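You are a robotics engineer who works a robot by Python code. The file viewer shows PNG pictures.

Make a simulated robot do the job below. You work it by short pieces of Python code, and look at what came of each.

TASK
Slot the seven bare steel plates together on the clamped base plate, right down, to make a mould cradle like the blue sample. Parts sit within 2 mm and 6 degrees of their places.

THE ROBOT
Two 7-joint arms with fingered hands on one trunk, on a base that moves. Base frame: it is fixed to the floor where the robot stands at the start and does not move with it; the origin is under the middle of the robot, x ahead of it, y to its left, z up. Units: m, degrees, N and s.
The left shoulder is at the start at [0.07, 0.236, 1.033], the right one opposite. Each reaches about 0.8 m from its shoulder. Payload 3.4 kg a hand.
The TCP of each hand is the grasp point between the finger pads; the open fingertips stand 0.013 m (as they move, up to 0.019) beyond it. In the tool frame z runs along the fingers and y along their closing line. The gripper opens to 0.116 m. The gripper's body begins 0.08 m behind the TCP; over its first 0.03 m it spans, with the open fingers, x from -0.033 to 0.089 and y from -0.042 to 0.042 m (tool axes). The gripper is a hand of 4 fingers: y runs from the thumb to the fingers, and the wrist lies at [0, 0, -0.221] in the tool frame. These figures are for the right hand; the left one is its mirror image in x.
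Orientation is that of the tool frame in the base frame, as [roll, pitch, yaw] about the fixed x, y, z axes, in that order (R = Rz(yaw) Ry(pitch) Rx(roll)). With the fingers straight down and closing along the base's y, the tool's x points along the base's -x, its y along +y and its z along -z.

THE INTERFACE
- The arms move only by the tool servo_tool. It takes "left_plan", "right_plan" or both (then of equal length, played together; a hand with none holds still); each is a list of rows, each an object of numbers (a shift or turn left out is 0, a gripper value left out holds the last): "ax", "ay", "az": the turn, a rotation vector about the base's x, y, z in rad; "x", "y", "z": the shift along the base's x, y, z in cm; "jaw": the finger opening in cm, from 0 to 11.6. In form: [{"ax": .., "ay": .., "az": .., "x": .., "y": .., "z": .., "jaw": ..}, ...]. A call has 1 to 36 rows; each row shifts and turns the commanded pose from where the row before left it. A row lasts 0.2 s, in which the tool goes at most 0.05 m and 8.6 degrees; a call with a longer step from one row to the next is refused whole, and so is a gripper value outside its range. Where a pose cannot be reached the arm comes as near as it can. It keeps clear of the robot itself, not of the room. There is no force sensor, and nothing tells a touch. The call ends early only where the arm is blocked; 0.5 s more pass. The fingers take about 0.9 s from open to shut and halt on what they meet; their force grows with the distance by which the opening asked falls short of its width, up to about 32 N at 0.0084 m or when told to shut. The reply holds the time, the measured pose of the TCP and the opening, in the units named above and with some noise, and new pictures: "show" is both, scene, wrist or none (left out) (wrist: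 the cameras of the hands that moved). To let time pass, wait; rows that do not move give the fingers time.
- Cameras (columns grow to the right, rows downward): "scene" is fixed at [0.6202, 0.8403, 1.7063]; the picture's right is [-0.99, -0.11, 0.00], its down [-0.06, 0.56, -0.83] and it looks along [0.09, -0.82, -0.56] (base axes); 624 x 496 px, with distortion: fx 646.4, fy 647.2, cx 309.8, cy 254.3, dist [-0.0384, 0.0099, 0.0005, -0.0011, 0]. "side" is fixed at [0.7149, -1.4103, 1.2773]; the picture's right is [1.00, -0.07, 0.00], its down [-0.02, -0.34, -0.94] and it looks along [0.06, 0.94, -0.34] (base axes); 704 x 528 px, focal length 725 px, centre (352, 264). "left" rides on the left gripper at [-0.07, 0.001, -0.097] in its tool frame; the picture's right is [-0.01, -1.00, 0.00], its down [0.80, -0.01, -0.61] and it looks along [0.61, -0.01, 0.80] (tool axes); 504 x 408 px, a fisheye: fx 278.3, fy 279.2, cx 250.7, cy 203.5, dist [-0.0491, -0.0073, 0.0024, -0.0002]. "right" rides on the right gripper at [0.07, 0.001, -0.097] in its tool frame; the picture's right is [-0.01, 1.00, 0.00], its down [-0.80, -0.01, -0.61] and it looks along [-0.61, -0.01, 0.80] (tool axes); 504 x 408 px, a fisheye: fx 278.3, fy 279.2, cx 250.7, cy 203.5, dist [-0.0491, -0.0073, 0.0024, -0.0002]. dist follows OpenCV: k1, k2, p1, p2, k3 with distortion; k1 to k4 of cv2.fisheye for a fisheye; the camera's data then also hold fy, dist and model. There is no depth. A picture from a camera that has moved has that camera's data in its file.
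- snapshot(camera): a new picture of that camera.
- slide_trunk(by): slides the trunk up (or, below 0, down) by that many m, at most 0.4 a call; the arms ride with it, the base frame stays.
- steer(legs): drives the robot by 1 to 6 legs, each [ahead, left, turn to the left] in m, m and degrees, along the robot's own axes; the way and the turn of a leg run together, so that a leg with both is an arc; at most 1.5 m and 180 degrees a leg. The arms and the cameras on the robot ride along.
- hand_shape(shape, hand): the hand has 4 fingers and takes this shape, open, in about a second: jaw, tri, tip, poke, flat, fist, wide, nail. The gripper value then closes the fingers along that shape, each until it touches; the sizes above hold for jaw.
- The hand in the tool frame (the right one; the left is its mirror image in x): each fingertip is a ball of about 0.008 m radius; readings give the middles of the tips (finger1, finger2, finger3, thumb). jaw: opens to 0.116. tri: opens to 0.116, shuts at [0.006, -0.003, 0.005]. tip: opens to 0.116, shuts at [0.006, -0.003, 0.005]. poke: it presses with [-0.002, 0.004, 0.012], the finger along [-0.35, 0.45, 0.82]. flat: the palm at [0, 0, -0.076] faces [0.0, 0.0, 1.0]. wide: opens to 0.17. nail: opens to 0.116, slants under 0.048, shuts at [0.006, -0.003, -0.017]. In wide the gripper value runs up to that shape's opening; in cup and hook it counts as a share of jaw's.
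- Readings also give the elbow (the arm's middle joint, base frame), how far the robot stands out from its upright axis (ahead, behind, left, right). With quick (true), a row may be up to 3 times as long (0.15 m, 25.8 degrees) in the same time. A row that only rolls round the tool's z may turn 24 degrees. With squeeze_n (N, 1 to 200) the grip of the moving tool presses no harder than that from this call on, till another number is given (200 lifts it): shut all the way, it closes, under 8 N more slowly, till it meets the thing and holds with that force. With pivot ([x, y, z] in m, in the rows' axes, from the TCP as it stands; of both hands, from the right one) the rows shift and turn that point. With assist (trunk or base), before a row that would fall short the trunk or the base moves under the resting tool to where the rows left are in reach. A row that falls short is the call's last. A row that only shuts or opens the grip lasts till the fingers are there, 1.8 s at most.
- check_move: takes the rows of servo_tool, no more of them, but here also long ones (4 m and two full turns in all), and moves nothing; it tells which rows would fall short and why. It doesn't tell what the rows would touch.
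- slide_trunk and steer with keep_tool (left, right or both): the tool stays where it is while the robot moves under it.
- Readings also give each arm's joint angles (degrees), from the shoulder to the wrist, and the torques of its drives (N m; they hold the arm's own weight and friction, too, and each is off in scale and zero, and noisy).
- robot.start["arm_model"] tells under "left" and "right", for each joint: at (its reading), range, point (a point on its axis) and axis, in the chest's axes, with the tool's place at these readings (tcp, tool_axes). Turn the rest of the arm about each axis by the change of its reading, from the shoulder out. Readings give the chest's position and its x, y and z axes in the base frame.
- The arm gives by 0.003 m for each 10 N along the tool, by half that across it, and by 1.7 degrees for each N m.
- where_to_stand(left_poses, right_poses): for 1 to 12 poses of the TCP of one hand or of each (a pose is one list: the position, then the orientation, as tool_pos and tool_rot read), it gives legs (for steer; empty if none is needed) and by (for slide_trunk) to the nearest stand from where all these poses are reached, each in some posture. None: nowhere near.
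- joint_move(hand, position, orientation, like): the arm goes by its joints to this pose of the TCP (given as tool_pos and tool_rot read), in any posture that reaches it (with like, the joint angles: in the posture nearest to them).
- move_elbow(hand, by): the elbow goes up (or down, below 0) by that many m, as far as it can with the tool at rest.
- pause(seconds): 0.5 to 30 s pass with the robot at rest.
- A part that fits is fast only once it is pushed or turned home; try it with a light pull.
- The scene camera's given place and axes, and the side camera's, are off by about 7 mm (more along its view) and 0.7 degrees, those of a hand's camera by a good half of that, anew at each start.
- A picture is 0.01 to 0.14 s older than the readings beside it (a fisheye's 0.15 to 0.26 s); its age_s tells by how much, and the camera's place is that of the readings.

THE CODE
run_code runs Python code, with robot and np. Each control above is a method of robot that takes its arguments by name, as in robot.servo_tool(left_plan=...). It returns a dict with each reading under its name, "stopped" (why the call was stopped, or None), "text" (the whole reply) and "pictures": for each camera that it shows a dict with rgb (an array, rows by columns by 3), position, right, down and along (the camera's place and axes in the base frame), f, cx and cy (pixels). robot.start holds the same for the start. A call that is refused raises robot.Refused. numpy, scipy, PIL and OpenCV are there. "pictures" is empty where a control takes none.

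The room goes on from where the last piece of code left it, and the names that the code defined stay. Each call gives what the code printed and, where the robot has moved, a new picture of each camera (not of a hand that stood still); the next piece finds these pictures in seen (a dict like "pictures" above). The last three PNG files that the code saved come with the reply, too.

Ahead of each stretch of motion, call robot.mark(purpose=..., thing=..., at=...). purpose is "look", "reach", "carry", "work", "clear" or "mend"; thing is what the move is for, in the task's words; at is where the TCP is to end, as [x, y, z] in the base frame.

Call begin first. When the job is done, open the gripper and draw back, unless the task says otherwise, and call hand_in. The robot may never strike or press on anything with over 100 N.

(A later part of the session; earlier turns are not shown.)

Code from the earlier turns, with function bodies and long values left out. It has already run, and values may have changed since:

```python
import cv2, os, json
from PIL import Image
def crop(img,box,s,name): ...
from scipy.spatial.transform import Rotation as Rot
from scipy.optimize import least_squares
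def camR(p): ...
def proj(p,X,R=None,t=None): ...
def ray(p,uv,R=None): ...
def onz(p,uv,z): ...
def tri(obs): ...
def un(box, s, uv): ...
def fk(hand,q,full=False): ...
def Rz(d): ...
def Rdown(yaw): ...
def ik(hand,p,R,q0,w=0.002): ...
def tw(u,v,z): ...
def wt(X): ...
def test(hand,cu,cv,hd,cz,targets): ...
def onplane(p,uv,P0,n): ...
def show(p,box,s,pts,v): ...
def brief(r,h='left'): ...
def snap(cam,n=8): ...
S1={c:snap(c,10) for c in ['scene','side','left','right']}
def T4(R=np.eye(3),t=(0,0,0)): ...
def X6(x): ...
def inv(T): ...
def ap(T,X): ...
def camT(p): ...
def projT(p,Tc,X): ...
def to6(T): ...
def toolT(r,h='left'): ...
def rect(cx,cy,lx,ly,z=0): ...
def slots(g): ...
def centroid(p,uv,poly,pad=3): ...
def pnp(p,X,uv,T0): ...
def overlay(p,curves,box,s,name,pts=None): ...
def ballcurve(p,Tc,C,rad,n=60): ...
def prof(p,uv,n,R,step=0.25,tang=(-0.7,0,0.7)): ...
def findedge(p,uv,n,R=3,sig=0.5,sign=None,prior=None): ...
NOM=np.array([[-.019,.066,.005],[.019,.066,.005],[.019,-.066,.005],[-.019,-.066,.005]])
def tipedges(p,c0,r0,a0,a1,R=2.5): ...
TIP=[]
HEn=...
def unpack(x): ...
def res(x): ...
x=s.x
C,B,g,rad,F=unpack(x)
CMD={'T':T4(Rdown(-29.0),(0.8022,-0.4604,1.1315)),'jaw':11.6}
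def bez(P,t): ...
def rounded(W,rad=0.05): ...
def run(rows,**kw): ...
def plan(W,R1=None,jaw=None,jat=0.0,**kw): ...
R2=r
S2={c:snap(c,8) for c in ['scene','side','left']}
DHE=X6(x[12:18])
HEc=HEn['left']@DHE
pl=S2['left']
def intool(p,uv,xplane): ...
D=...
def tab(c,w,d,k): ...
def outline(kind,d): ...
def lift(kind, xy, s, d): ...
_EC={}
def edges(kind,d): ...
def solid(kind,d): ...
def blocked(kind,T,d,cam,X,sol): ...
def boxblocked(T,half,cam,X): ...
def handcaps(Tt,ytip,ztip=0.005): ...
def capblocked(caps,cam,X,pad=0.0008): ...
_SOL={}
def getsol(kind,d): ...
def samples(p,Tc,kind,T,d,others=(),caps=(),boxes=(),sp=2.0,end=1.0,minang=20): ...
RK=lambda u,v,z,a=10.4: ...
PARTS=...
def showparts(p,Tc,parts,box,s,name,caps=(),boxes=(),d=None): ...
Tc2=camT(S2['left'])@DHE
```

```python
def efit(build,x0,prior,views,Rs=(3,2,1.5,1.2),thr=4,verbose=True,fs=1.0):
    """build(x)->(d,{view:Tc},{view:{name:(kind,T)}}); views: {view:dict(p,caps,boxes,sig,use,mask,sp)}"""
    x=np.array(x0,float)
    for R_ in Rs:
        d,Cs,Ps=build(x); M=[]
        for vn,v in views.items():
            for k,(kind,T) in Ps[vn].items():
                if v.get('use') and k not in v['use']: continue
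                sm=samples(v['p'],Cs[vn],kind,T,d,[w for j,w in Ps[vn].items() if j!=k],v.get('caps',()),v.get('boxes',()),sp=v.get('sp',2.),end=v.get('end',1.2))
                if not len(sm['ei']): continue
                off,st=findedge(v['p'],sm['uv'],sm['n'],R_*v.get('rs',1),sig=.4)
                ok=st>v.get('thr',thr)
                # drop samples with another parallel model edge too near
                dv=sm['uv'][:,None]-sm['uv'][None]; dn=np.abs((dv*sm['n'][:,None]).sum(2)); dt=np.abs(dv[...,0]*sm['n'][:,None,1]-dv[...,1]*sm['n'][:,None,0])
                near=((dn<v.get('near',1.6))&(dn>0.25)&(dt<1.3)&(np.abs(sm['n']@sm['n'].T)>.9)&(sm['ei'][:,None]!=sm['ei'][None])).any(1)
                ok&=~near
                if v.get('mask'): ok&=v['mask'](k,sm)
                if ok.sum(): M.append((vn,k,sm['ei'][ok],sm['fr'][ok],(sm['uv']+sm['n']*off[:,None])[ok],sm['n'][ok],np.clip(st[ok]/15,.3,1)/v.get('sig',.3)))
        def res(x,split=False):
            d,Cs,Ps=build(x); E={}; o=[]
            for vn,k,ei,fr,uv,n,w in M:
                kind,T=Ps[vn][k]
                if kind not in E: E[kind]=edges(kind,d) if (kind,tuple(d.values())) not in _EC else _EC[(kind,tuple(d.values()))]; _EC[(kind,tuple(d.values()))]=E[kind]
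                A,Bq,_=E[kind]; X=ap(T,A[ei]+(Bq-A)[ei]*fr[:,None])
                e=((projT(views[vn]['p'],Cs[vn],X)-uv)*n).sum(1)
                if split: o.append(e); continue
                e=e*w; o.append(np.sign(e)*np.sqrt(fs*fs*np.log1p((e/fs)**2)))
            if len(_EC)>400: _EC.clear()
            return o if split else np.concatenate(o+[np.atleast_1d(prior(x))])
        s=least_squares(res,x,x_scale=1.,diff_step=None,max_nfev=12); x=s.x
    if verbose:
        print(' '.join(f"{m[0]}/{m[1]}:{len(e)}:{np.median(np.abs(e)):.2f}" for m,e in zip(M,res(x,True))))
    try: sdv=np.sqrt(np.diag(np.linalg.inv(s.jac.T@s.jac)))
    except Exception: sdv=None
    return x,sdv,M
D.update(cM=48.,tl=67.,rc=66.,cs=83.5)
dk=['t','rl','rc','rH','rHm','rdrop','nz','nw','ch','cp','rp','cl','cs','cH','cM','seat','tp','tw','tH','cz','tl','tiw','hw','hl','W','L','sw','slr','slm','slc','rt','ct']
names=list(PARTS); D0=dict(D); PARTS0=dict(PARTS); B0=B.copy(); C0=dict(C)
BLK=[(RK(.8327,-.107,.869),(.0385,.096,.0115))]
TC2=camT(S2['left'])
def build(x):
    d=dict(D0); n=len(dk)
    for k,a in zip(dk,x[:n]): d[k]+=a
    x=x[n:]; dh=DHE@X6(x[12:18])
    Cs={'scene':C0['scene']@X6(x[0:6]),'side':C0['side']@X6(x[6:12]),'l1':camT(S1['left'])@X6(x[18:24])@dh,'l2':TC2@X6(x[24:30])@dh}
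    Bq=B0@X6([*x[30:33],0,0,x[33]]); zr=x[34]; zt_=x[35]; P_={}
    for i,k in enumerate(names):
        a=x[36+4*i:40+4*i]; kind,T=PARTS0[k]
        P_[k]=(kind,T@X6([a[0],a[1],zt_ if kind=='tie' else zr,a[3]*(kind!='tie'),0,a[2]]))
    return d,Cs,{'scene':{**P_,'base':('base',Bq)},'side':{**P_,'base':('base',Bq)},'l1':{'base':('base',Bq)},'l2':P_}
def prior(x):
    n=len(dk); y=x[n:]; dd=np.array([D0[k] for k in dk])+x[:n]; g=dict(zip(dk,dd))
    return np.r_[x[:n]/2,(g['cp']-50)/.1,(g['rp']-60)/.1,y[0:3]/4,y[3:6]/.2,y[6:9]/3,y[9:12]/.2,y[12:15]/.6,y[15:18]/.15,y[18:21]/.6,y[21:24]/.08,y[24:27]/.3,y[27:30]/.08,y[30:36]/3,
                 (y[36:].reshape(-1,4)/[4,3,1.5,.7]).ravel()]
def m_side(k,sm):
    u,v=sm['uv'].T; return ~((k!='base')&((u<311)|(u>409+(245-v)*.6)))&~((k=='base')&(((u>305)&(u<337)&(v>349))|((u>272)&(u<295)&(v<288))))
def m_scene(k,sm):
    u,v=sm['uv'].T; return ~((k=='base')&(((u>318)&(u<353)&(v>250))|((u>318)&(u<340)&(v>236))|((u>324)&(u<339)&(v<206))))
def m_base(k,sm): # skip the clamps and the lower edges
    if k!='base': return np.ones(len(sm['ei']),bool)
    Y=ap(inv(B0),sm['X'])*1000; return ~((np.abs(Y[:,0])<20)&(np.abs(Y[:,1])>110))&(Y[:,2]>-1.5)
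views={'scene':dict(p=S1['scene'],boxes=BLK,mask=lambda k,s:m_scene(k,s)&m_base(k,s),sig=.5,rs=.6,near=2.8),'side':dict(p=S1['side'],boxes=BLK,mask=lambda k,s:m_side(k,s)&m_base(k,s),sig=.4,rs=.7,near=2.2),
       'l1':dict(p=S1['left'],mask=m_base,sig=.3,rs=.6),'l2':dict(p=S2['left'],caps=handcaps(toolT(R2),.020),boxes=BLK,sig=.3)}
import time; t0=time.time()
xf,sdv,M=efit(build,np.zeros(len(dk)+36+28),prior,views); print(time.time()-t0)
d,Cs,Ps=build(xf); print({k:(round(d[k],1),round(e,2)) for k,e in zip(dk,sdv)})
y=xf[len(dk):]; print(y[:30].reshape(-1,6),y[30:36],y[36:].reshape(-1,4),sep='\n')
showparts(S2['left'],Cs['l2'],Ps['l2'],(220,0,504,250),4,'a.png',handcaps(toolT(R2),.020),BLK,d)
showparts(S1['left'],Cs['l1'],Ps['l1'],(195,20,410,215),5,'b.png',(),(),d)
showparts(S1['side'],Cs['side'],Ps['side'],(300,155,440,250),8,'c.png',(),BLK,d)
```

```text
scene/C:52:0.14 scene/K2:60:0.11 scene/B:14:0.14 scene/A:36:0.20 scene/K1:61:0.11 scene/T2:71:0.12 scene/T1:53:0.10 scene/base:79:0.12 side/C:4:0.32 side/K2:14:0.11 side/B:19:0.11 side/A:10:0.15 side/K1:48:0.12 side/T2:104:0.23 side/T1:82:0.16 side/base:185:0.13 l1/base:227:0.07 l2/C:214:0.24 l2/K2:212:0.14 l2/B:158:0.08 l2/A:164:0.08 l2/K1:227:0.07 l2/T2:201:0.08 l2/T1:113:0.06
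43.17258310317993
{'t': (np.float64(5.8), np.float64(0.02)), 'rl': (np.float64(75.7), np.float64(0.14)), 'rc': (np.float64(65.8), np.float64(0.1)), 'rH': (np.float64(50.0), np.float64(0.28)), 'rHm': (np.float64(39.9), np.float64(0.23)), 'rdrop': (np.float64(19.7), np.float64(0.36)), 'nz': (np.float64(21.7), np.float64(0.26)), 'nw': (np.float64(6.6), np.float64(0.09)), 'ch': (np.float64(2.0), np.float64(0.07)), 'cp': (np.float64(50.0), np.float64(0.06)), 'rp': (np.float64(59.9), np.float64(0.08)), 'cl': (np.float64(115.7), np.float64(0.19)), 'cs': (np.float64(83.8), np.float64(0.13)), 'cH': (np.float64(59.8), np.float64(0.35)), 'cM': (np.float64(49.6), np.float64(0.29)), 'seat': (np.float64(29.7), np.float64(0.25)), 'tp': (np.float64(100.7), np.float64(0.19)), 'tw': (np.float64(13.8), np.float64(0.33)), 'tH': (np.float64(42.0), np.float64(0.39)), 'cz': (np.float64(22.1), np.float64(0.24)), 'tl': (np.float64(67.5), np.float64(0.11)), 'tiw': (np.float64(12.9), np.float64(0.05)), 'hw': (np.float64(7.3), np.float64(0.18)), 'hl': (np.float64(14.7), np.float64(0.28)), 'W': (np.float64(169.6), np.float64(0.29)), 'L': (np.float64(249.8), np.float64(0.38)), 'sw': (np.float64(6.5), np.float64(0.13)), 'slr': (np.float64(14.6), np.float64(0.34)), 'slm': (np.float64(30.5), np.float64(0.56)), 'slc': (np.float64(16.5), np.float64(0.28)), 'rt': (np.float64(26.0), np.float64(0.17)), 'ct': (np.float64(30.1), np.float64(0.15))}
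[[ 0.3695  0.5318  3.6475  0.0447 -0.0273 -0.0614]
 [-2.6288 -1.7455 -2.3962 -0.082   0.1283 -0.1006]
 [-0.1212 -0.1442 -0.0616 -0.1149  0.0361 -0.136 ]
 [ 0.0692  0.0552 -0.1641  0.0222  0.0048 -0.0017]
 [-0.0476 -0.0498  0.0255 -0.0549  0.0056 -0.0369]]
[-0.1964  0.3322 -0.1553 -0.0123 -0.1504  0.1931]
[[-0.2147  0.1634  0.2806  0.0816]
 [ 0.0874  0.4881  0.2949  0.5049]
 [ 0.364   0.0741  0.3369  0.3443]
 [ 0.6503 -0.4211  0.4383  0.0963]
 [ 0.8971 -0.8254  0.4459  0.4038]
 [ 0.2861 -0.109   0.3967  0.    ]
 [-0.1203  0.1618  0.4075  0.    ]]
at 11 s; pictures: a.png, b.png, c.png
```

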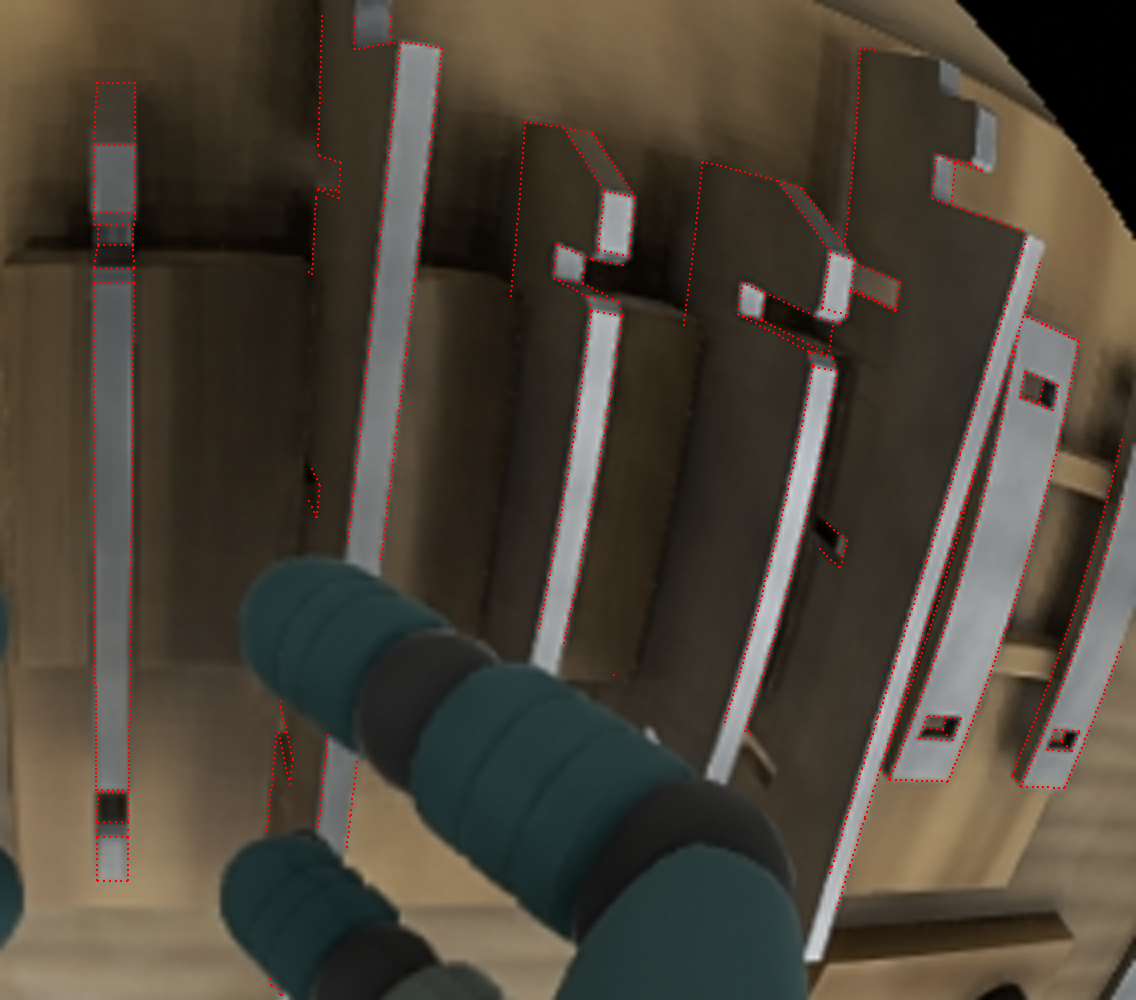

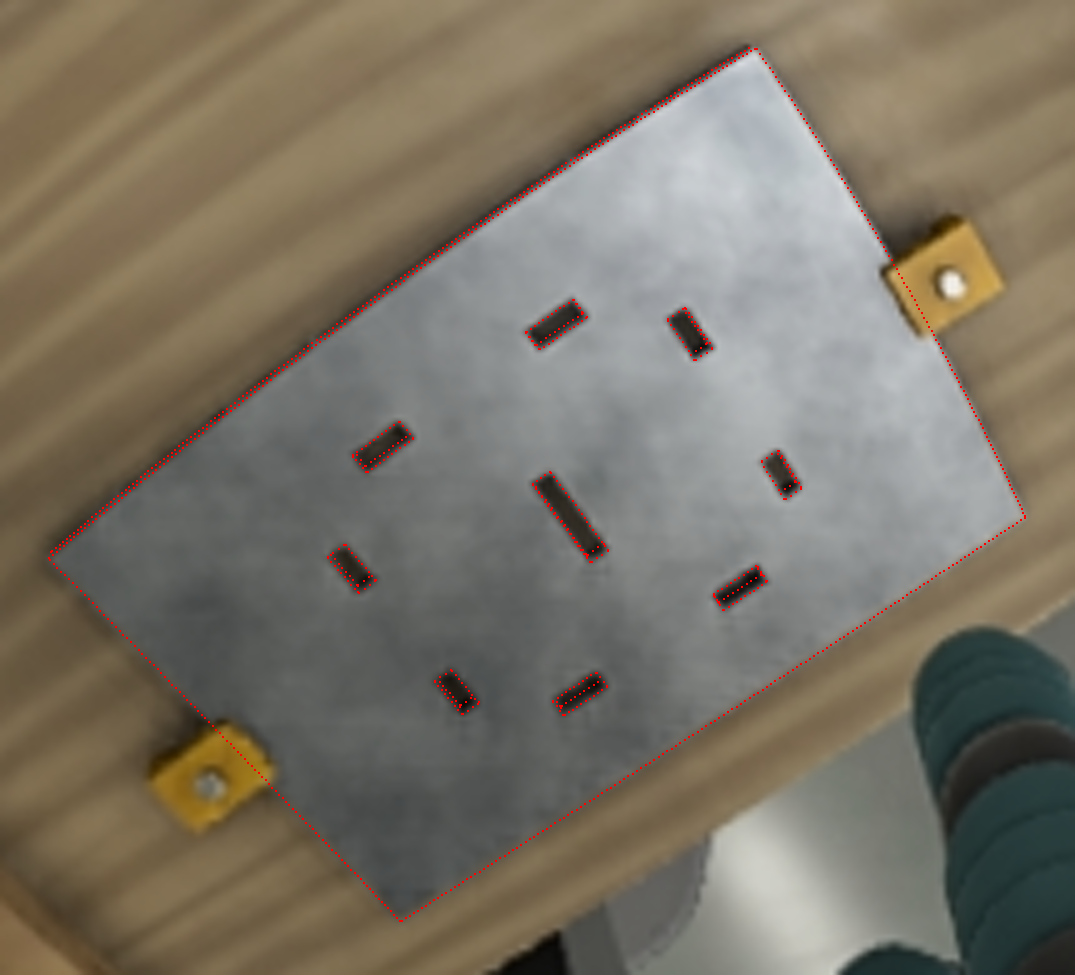

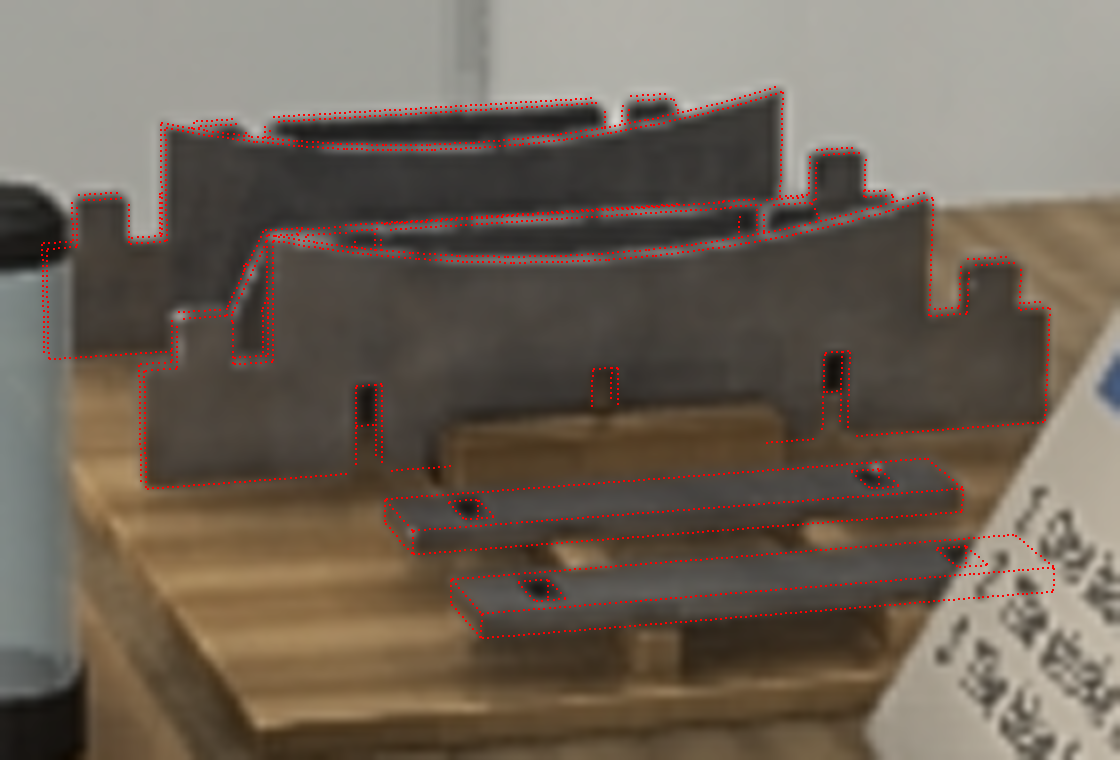

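```python
D.update(t=6.,rl=76.,rc=66.,rH=50.,rHm=40.,rdrop=20.,nz=22.,nw=6.7,ch=2.,cp=50.,rp=60.,cl=116.,cs=84.,cH=60.,cM=50.,seat=30.,tp=101.,tw=14.,tH=42.,cz=22.,tl=68.,tiw=13.,hw=7.3,hl=15.,W=170.,L=250.,sw=6.6,slr=14.6,slm=30.6,slc=16.6,rt=26.,ct=30.,tabr=14.,tabm=30.,tabc=16.)
CF={'scene':Cs['scene'],'side':Cs['side']}; BASE=Ps['side']['base'][1]; PARTS={k:v for k,v in Ps['l2'].items()}
DH=DHE@X6(y[12:18]); L2=Cs['l2']
TIP2=[]
for uv,j,a0,a1,r0 in [((205.5,156),0,-110,40,16.5),((211,224),1,-70,50,15),((297,156),3,140,290,16.5),((290,224),2,130,250,15)]:
    c,r_,E=tipedges(S2['left'],uv,r0,a0,a1); print(c,r_,len(E)); TIP2.append((j,E))
def res_he(z):
    H=HEn['left']@DH@X6(z[:6]); o=[z[:3]/1.5,z[3:6]/.08,[(z[6]-7.9)/.2,(z[7]-66)/.5,(z[8]-20)/.3]]
    for p,items,yt in [(S1['left'],[(int(np.argmin(np.linalg.norm(NOM-t[2],axis=1))),t[3]) for t in TIP if t[0]=='left'],z[7]),(S2['left'],TIP2,z[8])]:
        for j,E in items:
            tp=NOM[j].copy(); tp[1]=np.sign(tp[1])*yt/1000
            dd=ray(p,E,H[:3,:3].T); o.append((np.linalg.norm(np.cross(dd,tp-H[:3,3]),axis=1)*1000-z[6])/.8)
    return np.concatenate(o)
s=least_squares(res_he,[0,0,0,0,0,0,7.9,66,20]); print(s.x,np.abs(s.fun[9:]).mean()*.8)
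HEL=HEn['left']@DH@X6(s.x[:6]); print(HEL)
Tnow=L2@inv(HEL); print('tool by camera',Tnow[:3,3],Rot.from_matrix(Tnow[:3,:3]).as_euler('xyz',degrees=True))
for k,(kind,T) in PARTS.items(): print(k,T[:3,3],Rot.from_matrix(T[:3,:3]).as_euler('xyz',degrees=True))
print('base',BASE[:3,3],Rot.from_matrix(BASE[:3,:3]).as_euler('xyz',degrees=True))
```

```text
[203.4696 156.4337] 18.12108395059583 25
[209.9655 223.7251] 15.661136482244643 25
[296.7722 155.8708] 17.7440342931104 23
[289.9726 224.0019] 15.672633924859909 25
[-0.1725 -0.2755 -0.9772 -0.0142  0.021   0.1269  7.8456 66.7243 19.9957] 0.17910461839628694
[[-0.008   0.7958  0.6055 -0.0729]
 [-1.     -0.0063 -0.0051  0.0002]
 [-0.0002 -0.6055  0.7959 -0.0987]
 [ 0.      0.      0.      1.    ]]
tool by camera [0.8229 0.1217 0.9796] [ 179.9845   -0.0887 -169.3848]
C [0.8237 0.1235 0.8678] [ 0.0816 -0.0002 10.6806]
K2 [0.8312 0.0845 0.8678] [ 0.5049 -0.0013 10.6949]
B [0.8387 0.0452 0.8678] [ 0.3443 -0.001  10.7369]
A [0.8462 0.0059 0.8678] [ 0.0963 -0.0004 10.8383]
K1 [ 0.8536 -0.0333  0.8678] [ 0.4038 -0.0016 10.8459]
T2 [ 0.8648 -0.0976  0.8762] [ 0.      0.     10.7967]
T1 [ 0.8759 -0.1604  0.8762] [ 0.      0.     10.8075]
base [ 0.7048 -0.5036  0.8577] [ 0.      0.     10.9666]
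at 11 s; pictures: none, as the robot has not moved
```

```python
def goal(Tactual,Ttarget):  # commanded pose that brings the actual pose to the target
    T=CMD['T'].copy(); T[:3,3]+=Ttarget[:3,3]-Tactual[:3,3]; T[:3,:3]=Ttarget[:3,:3]@Tactual[:3,:3].T@T[:3,:3]; return T
def eul(T): return Rot.from_matrix(T[:3,:3]).as_euler('xyz',degrees=True)
Gt=goal(Tnow,T4(Rdown(10.68),(0.8237,0.1235,0.908)))
rows=plan([Gt[:3,3]+[0,0,.04],Gt[:3,3]],Gt[:3,:3],jaw=1.5,vmax=.025,v0=.008,v1=.004,acc=.008,rad=.015,rot=(0,.5))
r=run(rows); print(r['left_fingertips'])
S3={c:snap(c,6) for c in ['left']}
def camL(p): return camT(p)@inv(HEn['left'])@HEL
showparts(S3['left'],camL(S3['left']),PARTS,(150,0,504,300),3,'a.png',handcaps(toolT(r),.0155),BLK)
print(to6(inv(toolT(r))@camL(S3['left'])@inv(HEL)))
```

```text
t 12.1 stopped None pos [0.8252, 0.1228, 0.9084] rot [-180.0, -0.1, -169.6] w 0.0149
 q [123.5, 104.9, -127.4, 67.7, -95.8, 82.5, -84.6] tau [2.36, -8.05, 6.07, 1.16, -0.13, -0.1, -0.02] chest [0.2486, -0.3581, 1.2149] base [0.2475, -0.3557, -29.2]
 meas-cmd mm [ 0.4 -2.5  0. ] deg [-0.02  0.19 -0.06]
[[-0.0195, 0.0156, 0.004], [0.019, 0.0153, 0.0051], [0.0194, -0.0155, 0.0042], [-0.0185, -0.0162, 0.0052]]
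[ 1.1751  0.7937  0.6274  0.1109  0.0426 -0.103 ]
at 12 s; pictures: scene, left, side, a.png
```

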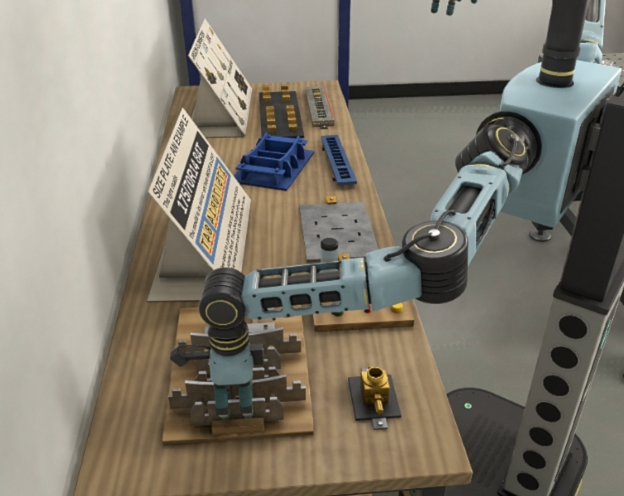

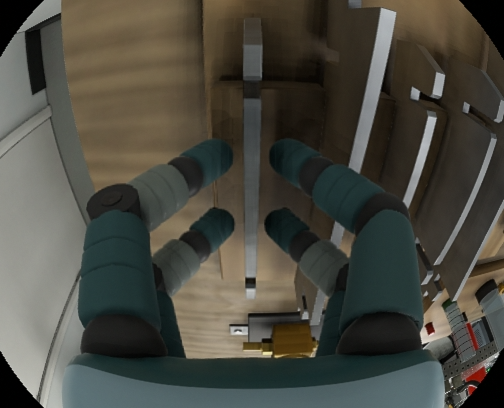

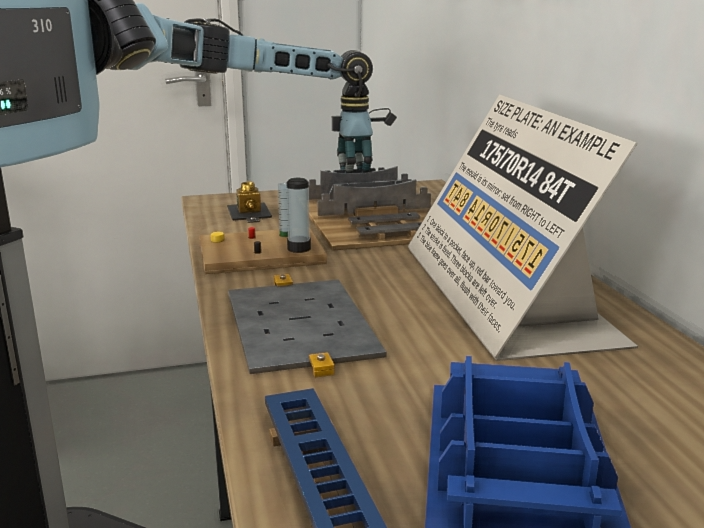

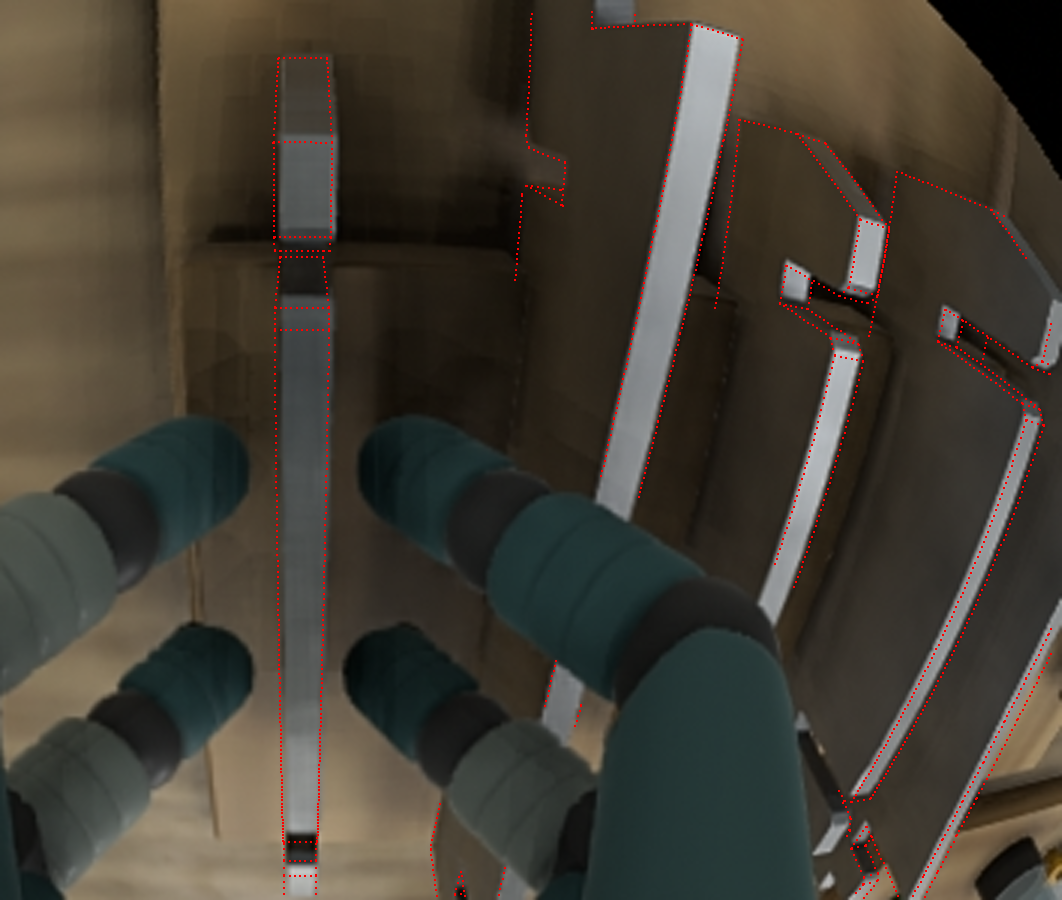

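```python
r=run([{'jaw':0.0}]); print(r['left_fingertips'])
S4={c:snap(c,6) for c in ['left']}
crop(S4['left']['rgb'],(170,0,340,310),4,'a.png')
```

```text
t 13.4 stopped None pos [0.8243, 0.1228, 0.9073] rot [-180.0, -0.2, -169.7] w 0.0011
 q [123.5, 104.9, -127.5, 67.8, -95.7, 82.5, -84.7] tau [2.7, -9.05, 6.25, 0.53, -0.24, -0.03, 0.01] chest [0.2489, -0.358, 1.2148] base [0.2475, -0.3557, -29.2]
 meas-cmd mm [-0.5 -2.5 -1.1] deg [-0.04  0.29 -0.16]
[[-0.019, 0.0078, 0.0044], [0.018, 0.0076, 0.0036], [0.0192, -0.0065, 0.0049], [-0.0197, -0.0067, 0.0039]]
at 13 s; pictures: scene, left, side, a.png
```

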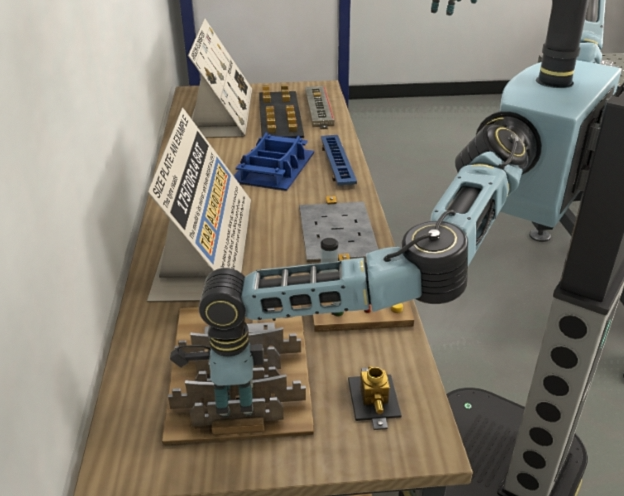

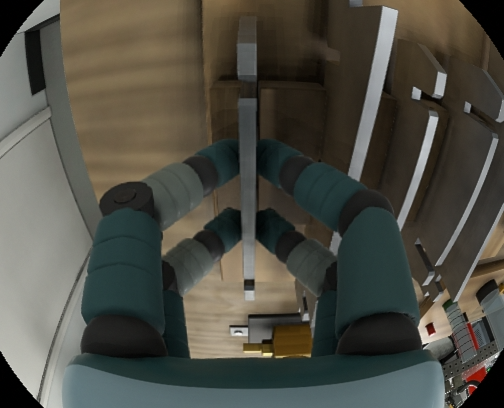

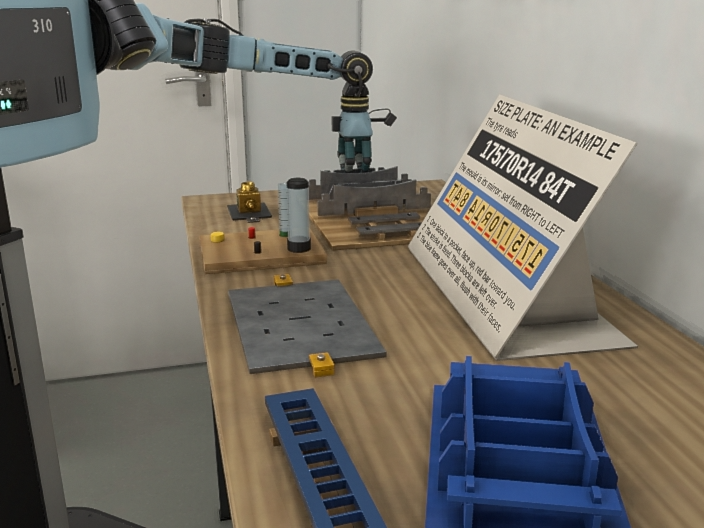

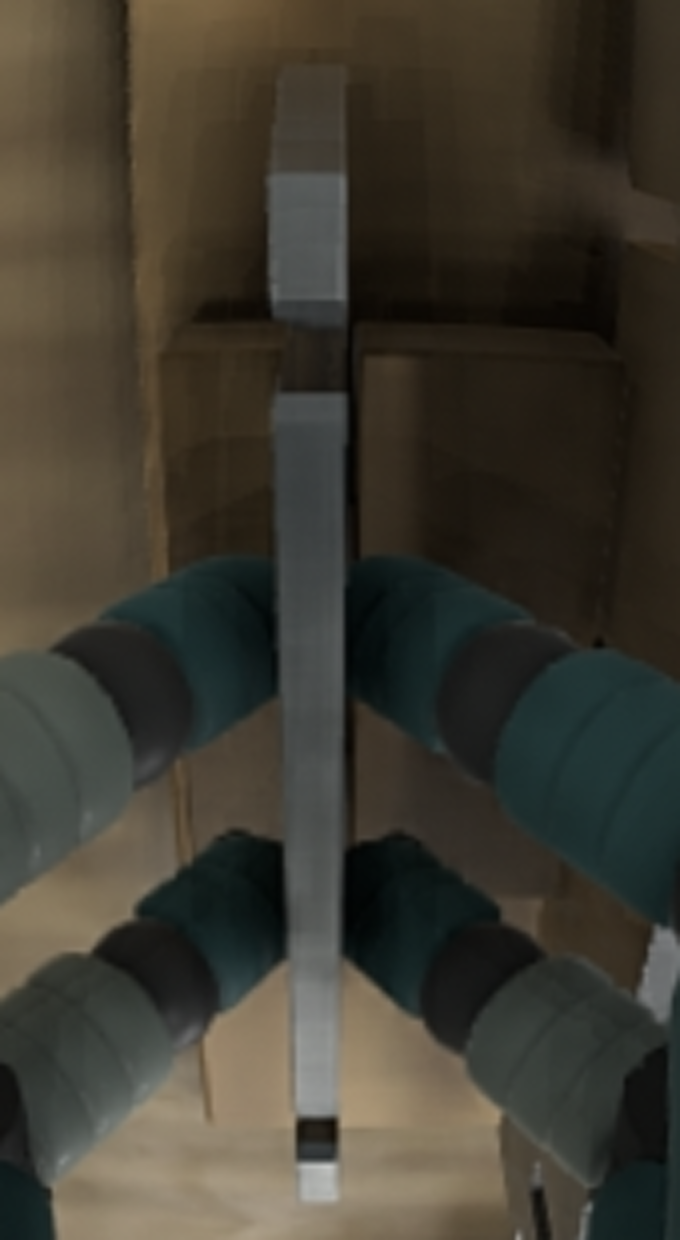

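```python
p0=CMD['T'][:3,3].copy(); tgt=ap(BASE,[0,0.06,0.040])
robot.mark(purpose='carry',thing='first tall steel cross plate',at=[float(a) for a in tgt])
rows=plan([p0+[0,0,.10],(0.765,-0.14,1.07),(0.712,-0.37,1.07),tgt+[0,0,.085],tgt+[0,0,.022]],Rdown(10.97),v0=.005,v1=.006,acc=.009,rad=[.055,.08,.05,.03],rot=(.2,.8))
print(len(rows),robot.check_move(left_plan=rows)['text'])
r=run(rows); print(r['left_fingertips']); R5=r
S5={c:snap(c,8) for c in ['left','side','scene']}
crop(S5['left']['rgb'],(100,0,440,310),3,'a.png')
crop(S5['side']['rgb'],(215,210,400,385),6,'b.png')
```

```text
21 every row is in reach
left fingertips at the last pose, as now bent (base frame): [[0.711, -0.437, 0.916], [0.673, -0.444, 0.916], [0.676, -0.459, 0.916], [0.713, -0.451, 0.916]]
t 18.6 stopped None pos [0.6946, -0.448, 0.9201] rot [179.9, -0.1, -168.9] w 0.0016
 q [100.2, 39.7, -113.9, 109.0, -87.9, 71.0, 17.3] tau [12.57, 0.05, 7.13, 0.14, -0.12, -0.01, -0.04] chest [0.2483, -0.3583, 1.2114] base [0.2475, -0.3557, -29.2]
 meas-cmd mm [ 1.2 -3.3  0.4] deg [0.08 0.12 0.13]
[[-0.019, 0.0078, 0.0044], [0.018, 0.0076, 0.0036], [0.0192, -0.0065, 0.0049], [-0.0191, -0.0052, 0.0045]]
at 19 s; pictures: scene, left, side, a.png, b.png
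```

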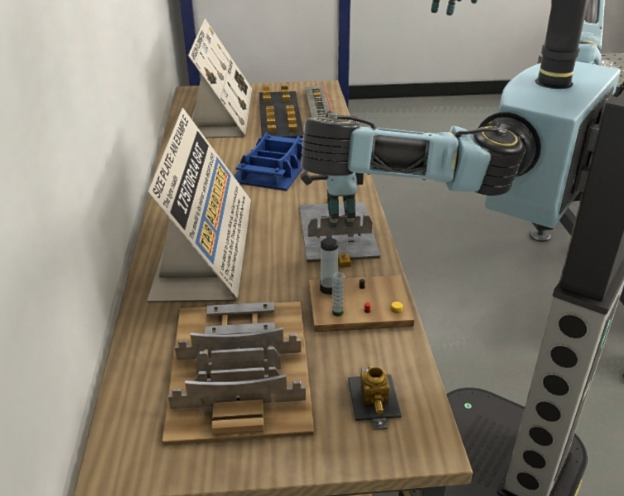

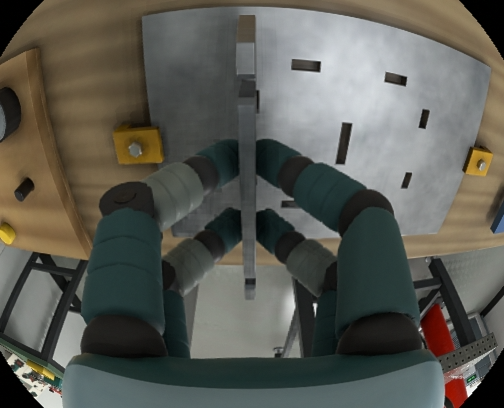

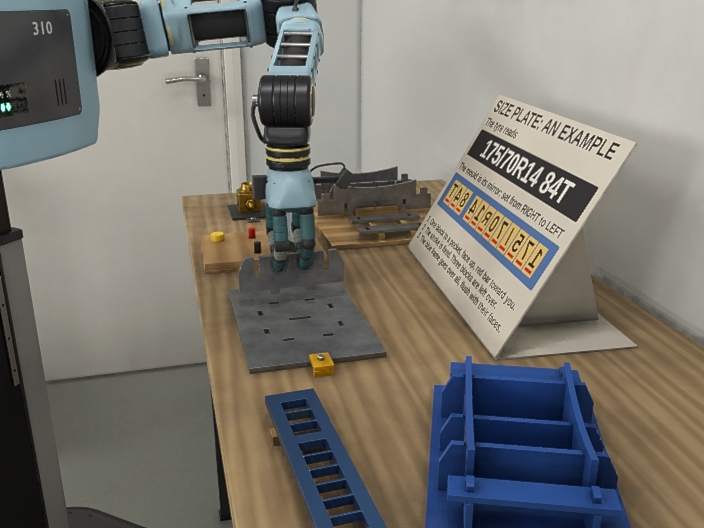

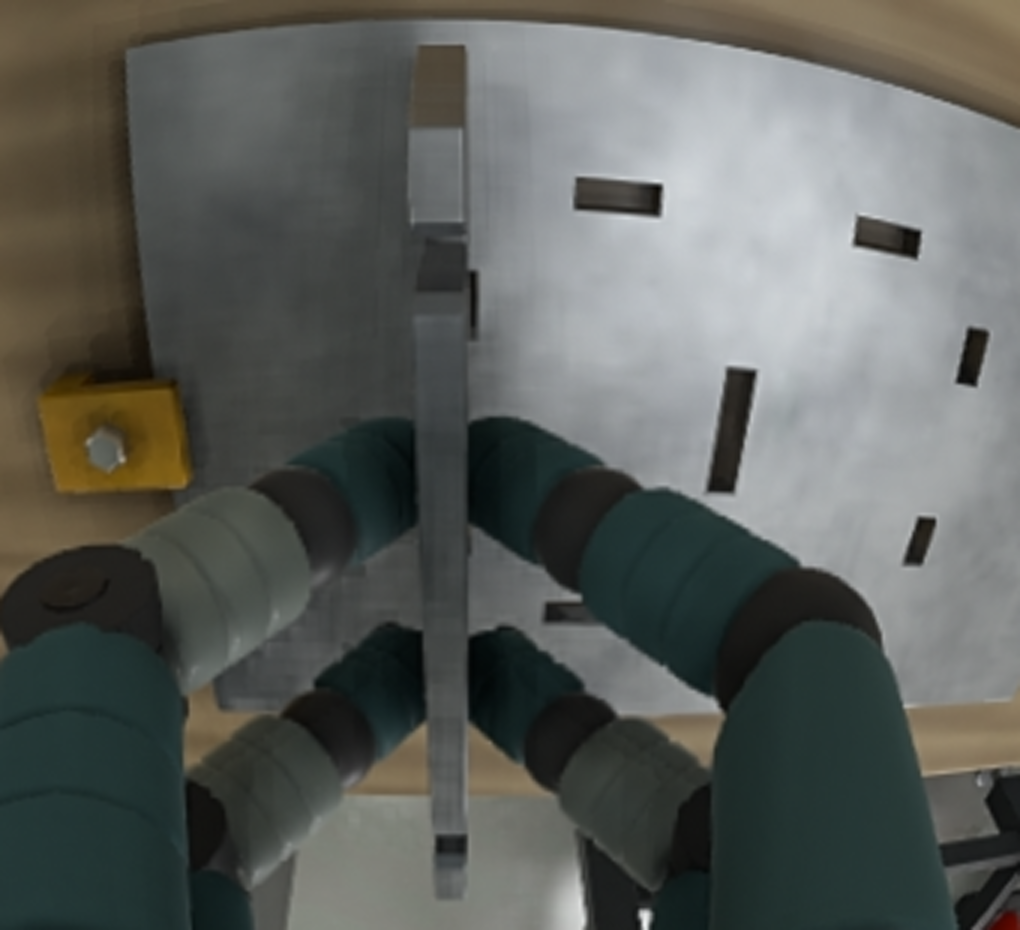

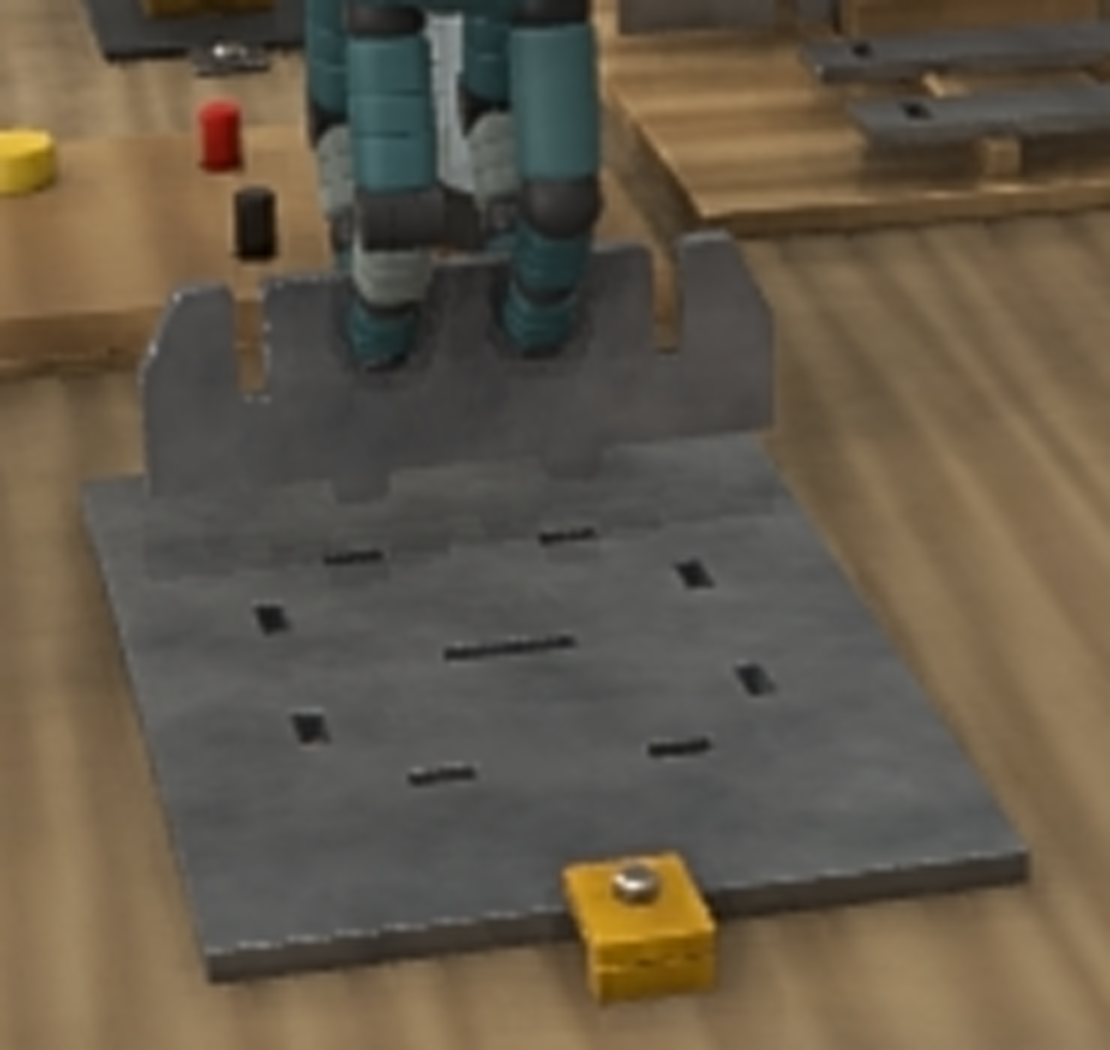

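```python
PLACED={}
def mbase(k,sm):
    if k!='base': return np.ones(len(sm['ei']),bool)
    Y=ap(inv(BASE),sm['X'])*1000; return ~((np.abs(Y[:,0])<24)&(np.abs(Y[:,1])>108))&(Y[:,2]>-1.0)&(np.abs(sm['N'][:,1,2])>.5)
def m_scene2(k,sm):
    u,v=sm['uv'].T; return ~(((u>318)&(u<353)&(v>250))|((u>318)&(u<340)&(v>236)))
def fitcam(p,Tc0,parts,caps,use=None,Rs=(5,3,1.5,1.2),boxes=(),pr=(3,.5)):
    b=lambda x:(D,{'l':Tc0@X6(x)},{'l':parts})
    x,sdv,M=efit(b,np.zeros(6),lambda x:np.r_[x[:3]/pr[0],x[3:]/pr[1]],{'l':dict(p=p,caps=caps,mask=mbase,sig=.2,use=use,boxes=boxes)},Rs)
    return Tc0@X6(x),x,sdv,M
def fitheld(S,Tc,kind,T0,caps,Rs=(4,2.5,1.5,1.2),cams=('left','side','scene'),pr=(3,2),extra={}):
    st={'base':('base',BASE),**PLACED}
    def b(x):
        P_={**st,'h':(kind,T0@X6(x))}; return D,{'left':Tc,**CF},{c:P_ for c in cams}
    V={'left':dict(sig=.25,thr=2.5,near=1.3),'side':dict(sig=.5,rs=.6,near=1.0,thr=3),'scene':dict(sig=.7,rs=.5,near=2.5,mask=m_scene2)}
    views={c:dict(p=S[c],caps=caps,use=['h'],**{**V[c],**extra.get(c,{})}) for c in cams}
    x,sdv,M=efit(b,np.zeros(6),lambda x:np.r_[x[:3]/pr[0],x[3:]/pr[1]],views,Rs)
    return T0@X6(x),x,sdv,M
Tc=camL(S5['left']); Tt=Tc@inv(HEL); caps=handcaps(Tt,.0075)
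H0=Tt@T4(np.diag([-1.,1,-1]),(0,0.001,0.040))
Tc5,x_,sdv,M=fitcam(S5['left'],Tc,{'base':('base',BASE),'h':('rib',H0)},caps,['base']); print(x_,sdv)
Tt=Tc5@inv(HEL); caps=handcaps(Tt,.0075); H0=Tt@T4(np.diag([-1.,1,-1]),(0,0.0,0.040))@X6([0,0,0,-1.5,0,0])
H5,x_,sdv,M=fitheld(S5,Tc5,'rib',H0,caps); print(x_,sdv)
print('held in base plate frame',to6(inv(BASE)@H5),'tool',to6(inv(BASE)@Tt@T4(np.diag([-1.,1,-1]))))
P_={'base':('base',BASE),'h':('rib',H5)}
showparts(S5['left'],Tc5,P_,(210,5,290,135),9,'a.png',caps)
showparts(S5['left'],Tc5,P_,(130,0,500,310),3,'c.png',caps)
showparts(S5['side'],CF['side'],P_,(225,235,365,330),8,'b.png',caps)
```

```text
l/base:271:0.11
[-0.714   2.0253 -0.232   0.7633  0.1073  0.0789] [0.1962 0.2212 0.095  0.0715 0.0427 0.0352]
left/h:314:0.20 side/h:137:0.31 scene/h:25:0.40
[ 1.8539 -0.4646  0.0874  0.1508 -0.4114  0.9895] [0.0502 0.0483 0.0561 0.0603 0.0482 0.0161]
held in base plate frame [ 1.2265 57.2213 23.0164 -1.3819 -0.9198  1.1603] tool [-0.9906 57.6974 62.8981 -0.0288 -0.5196  0.1715]
at 19 s; pictures: a.png, c.png, b.png
```

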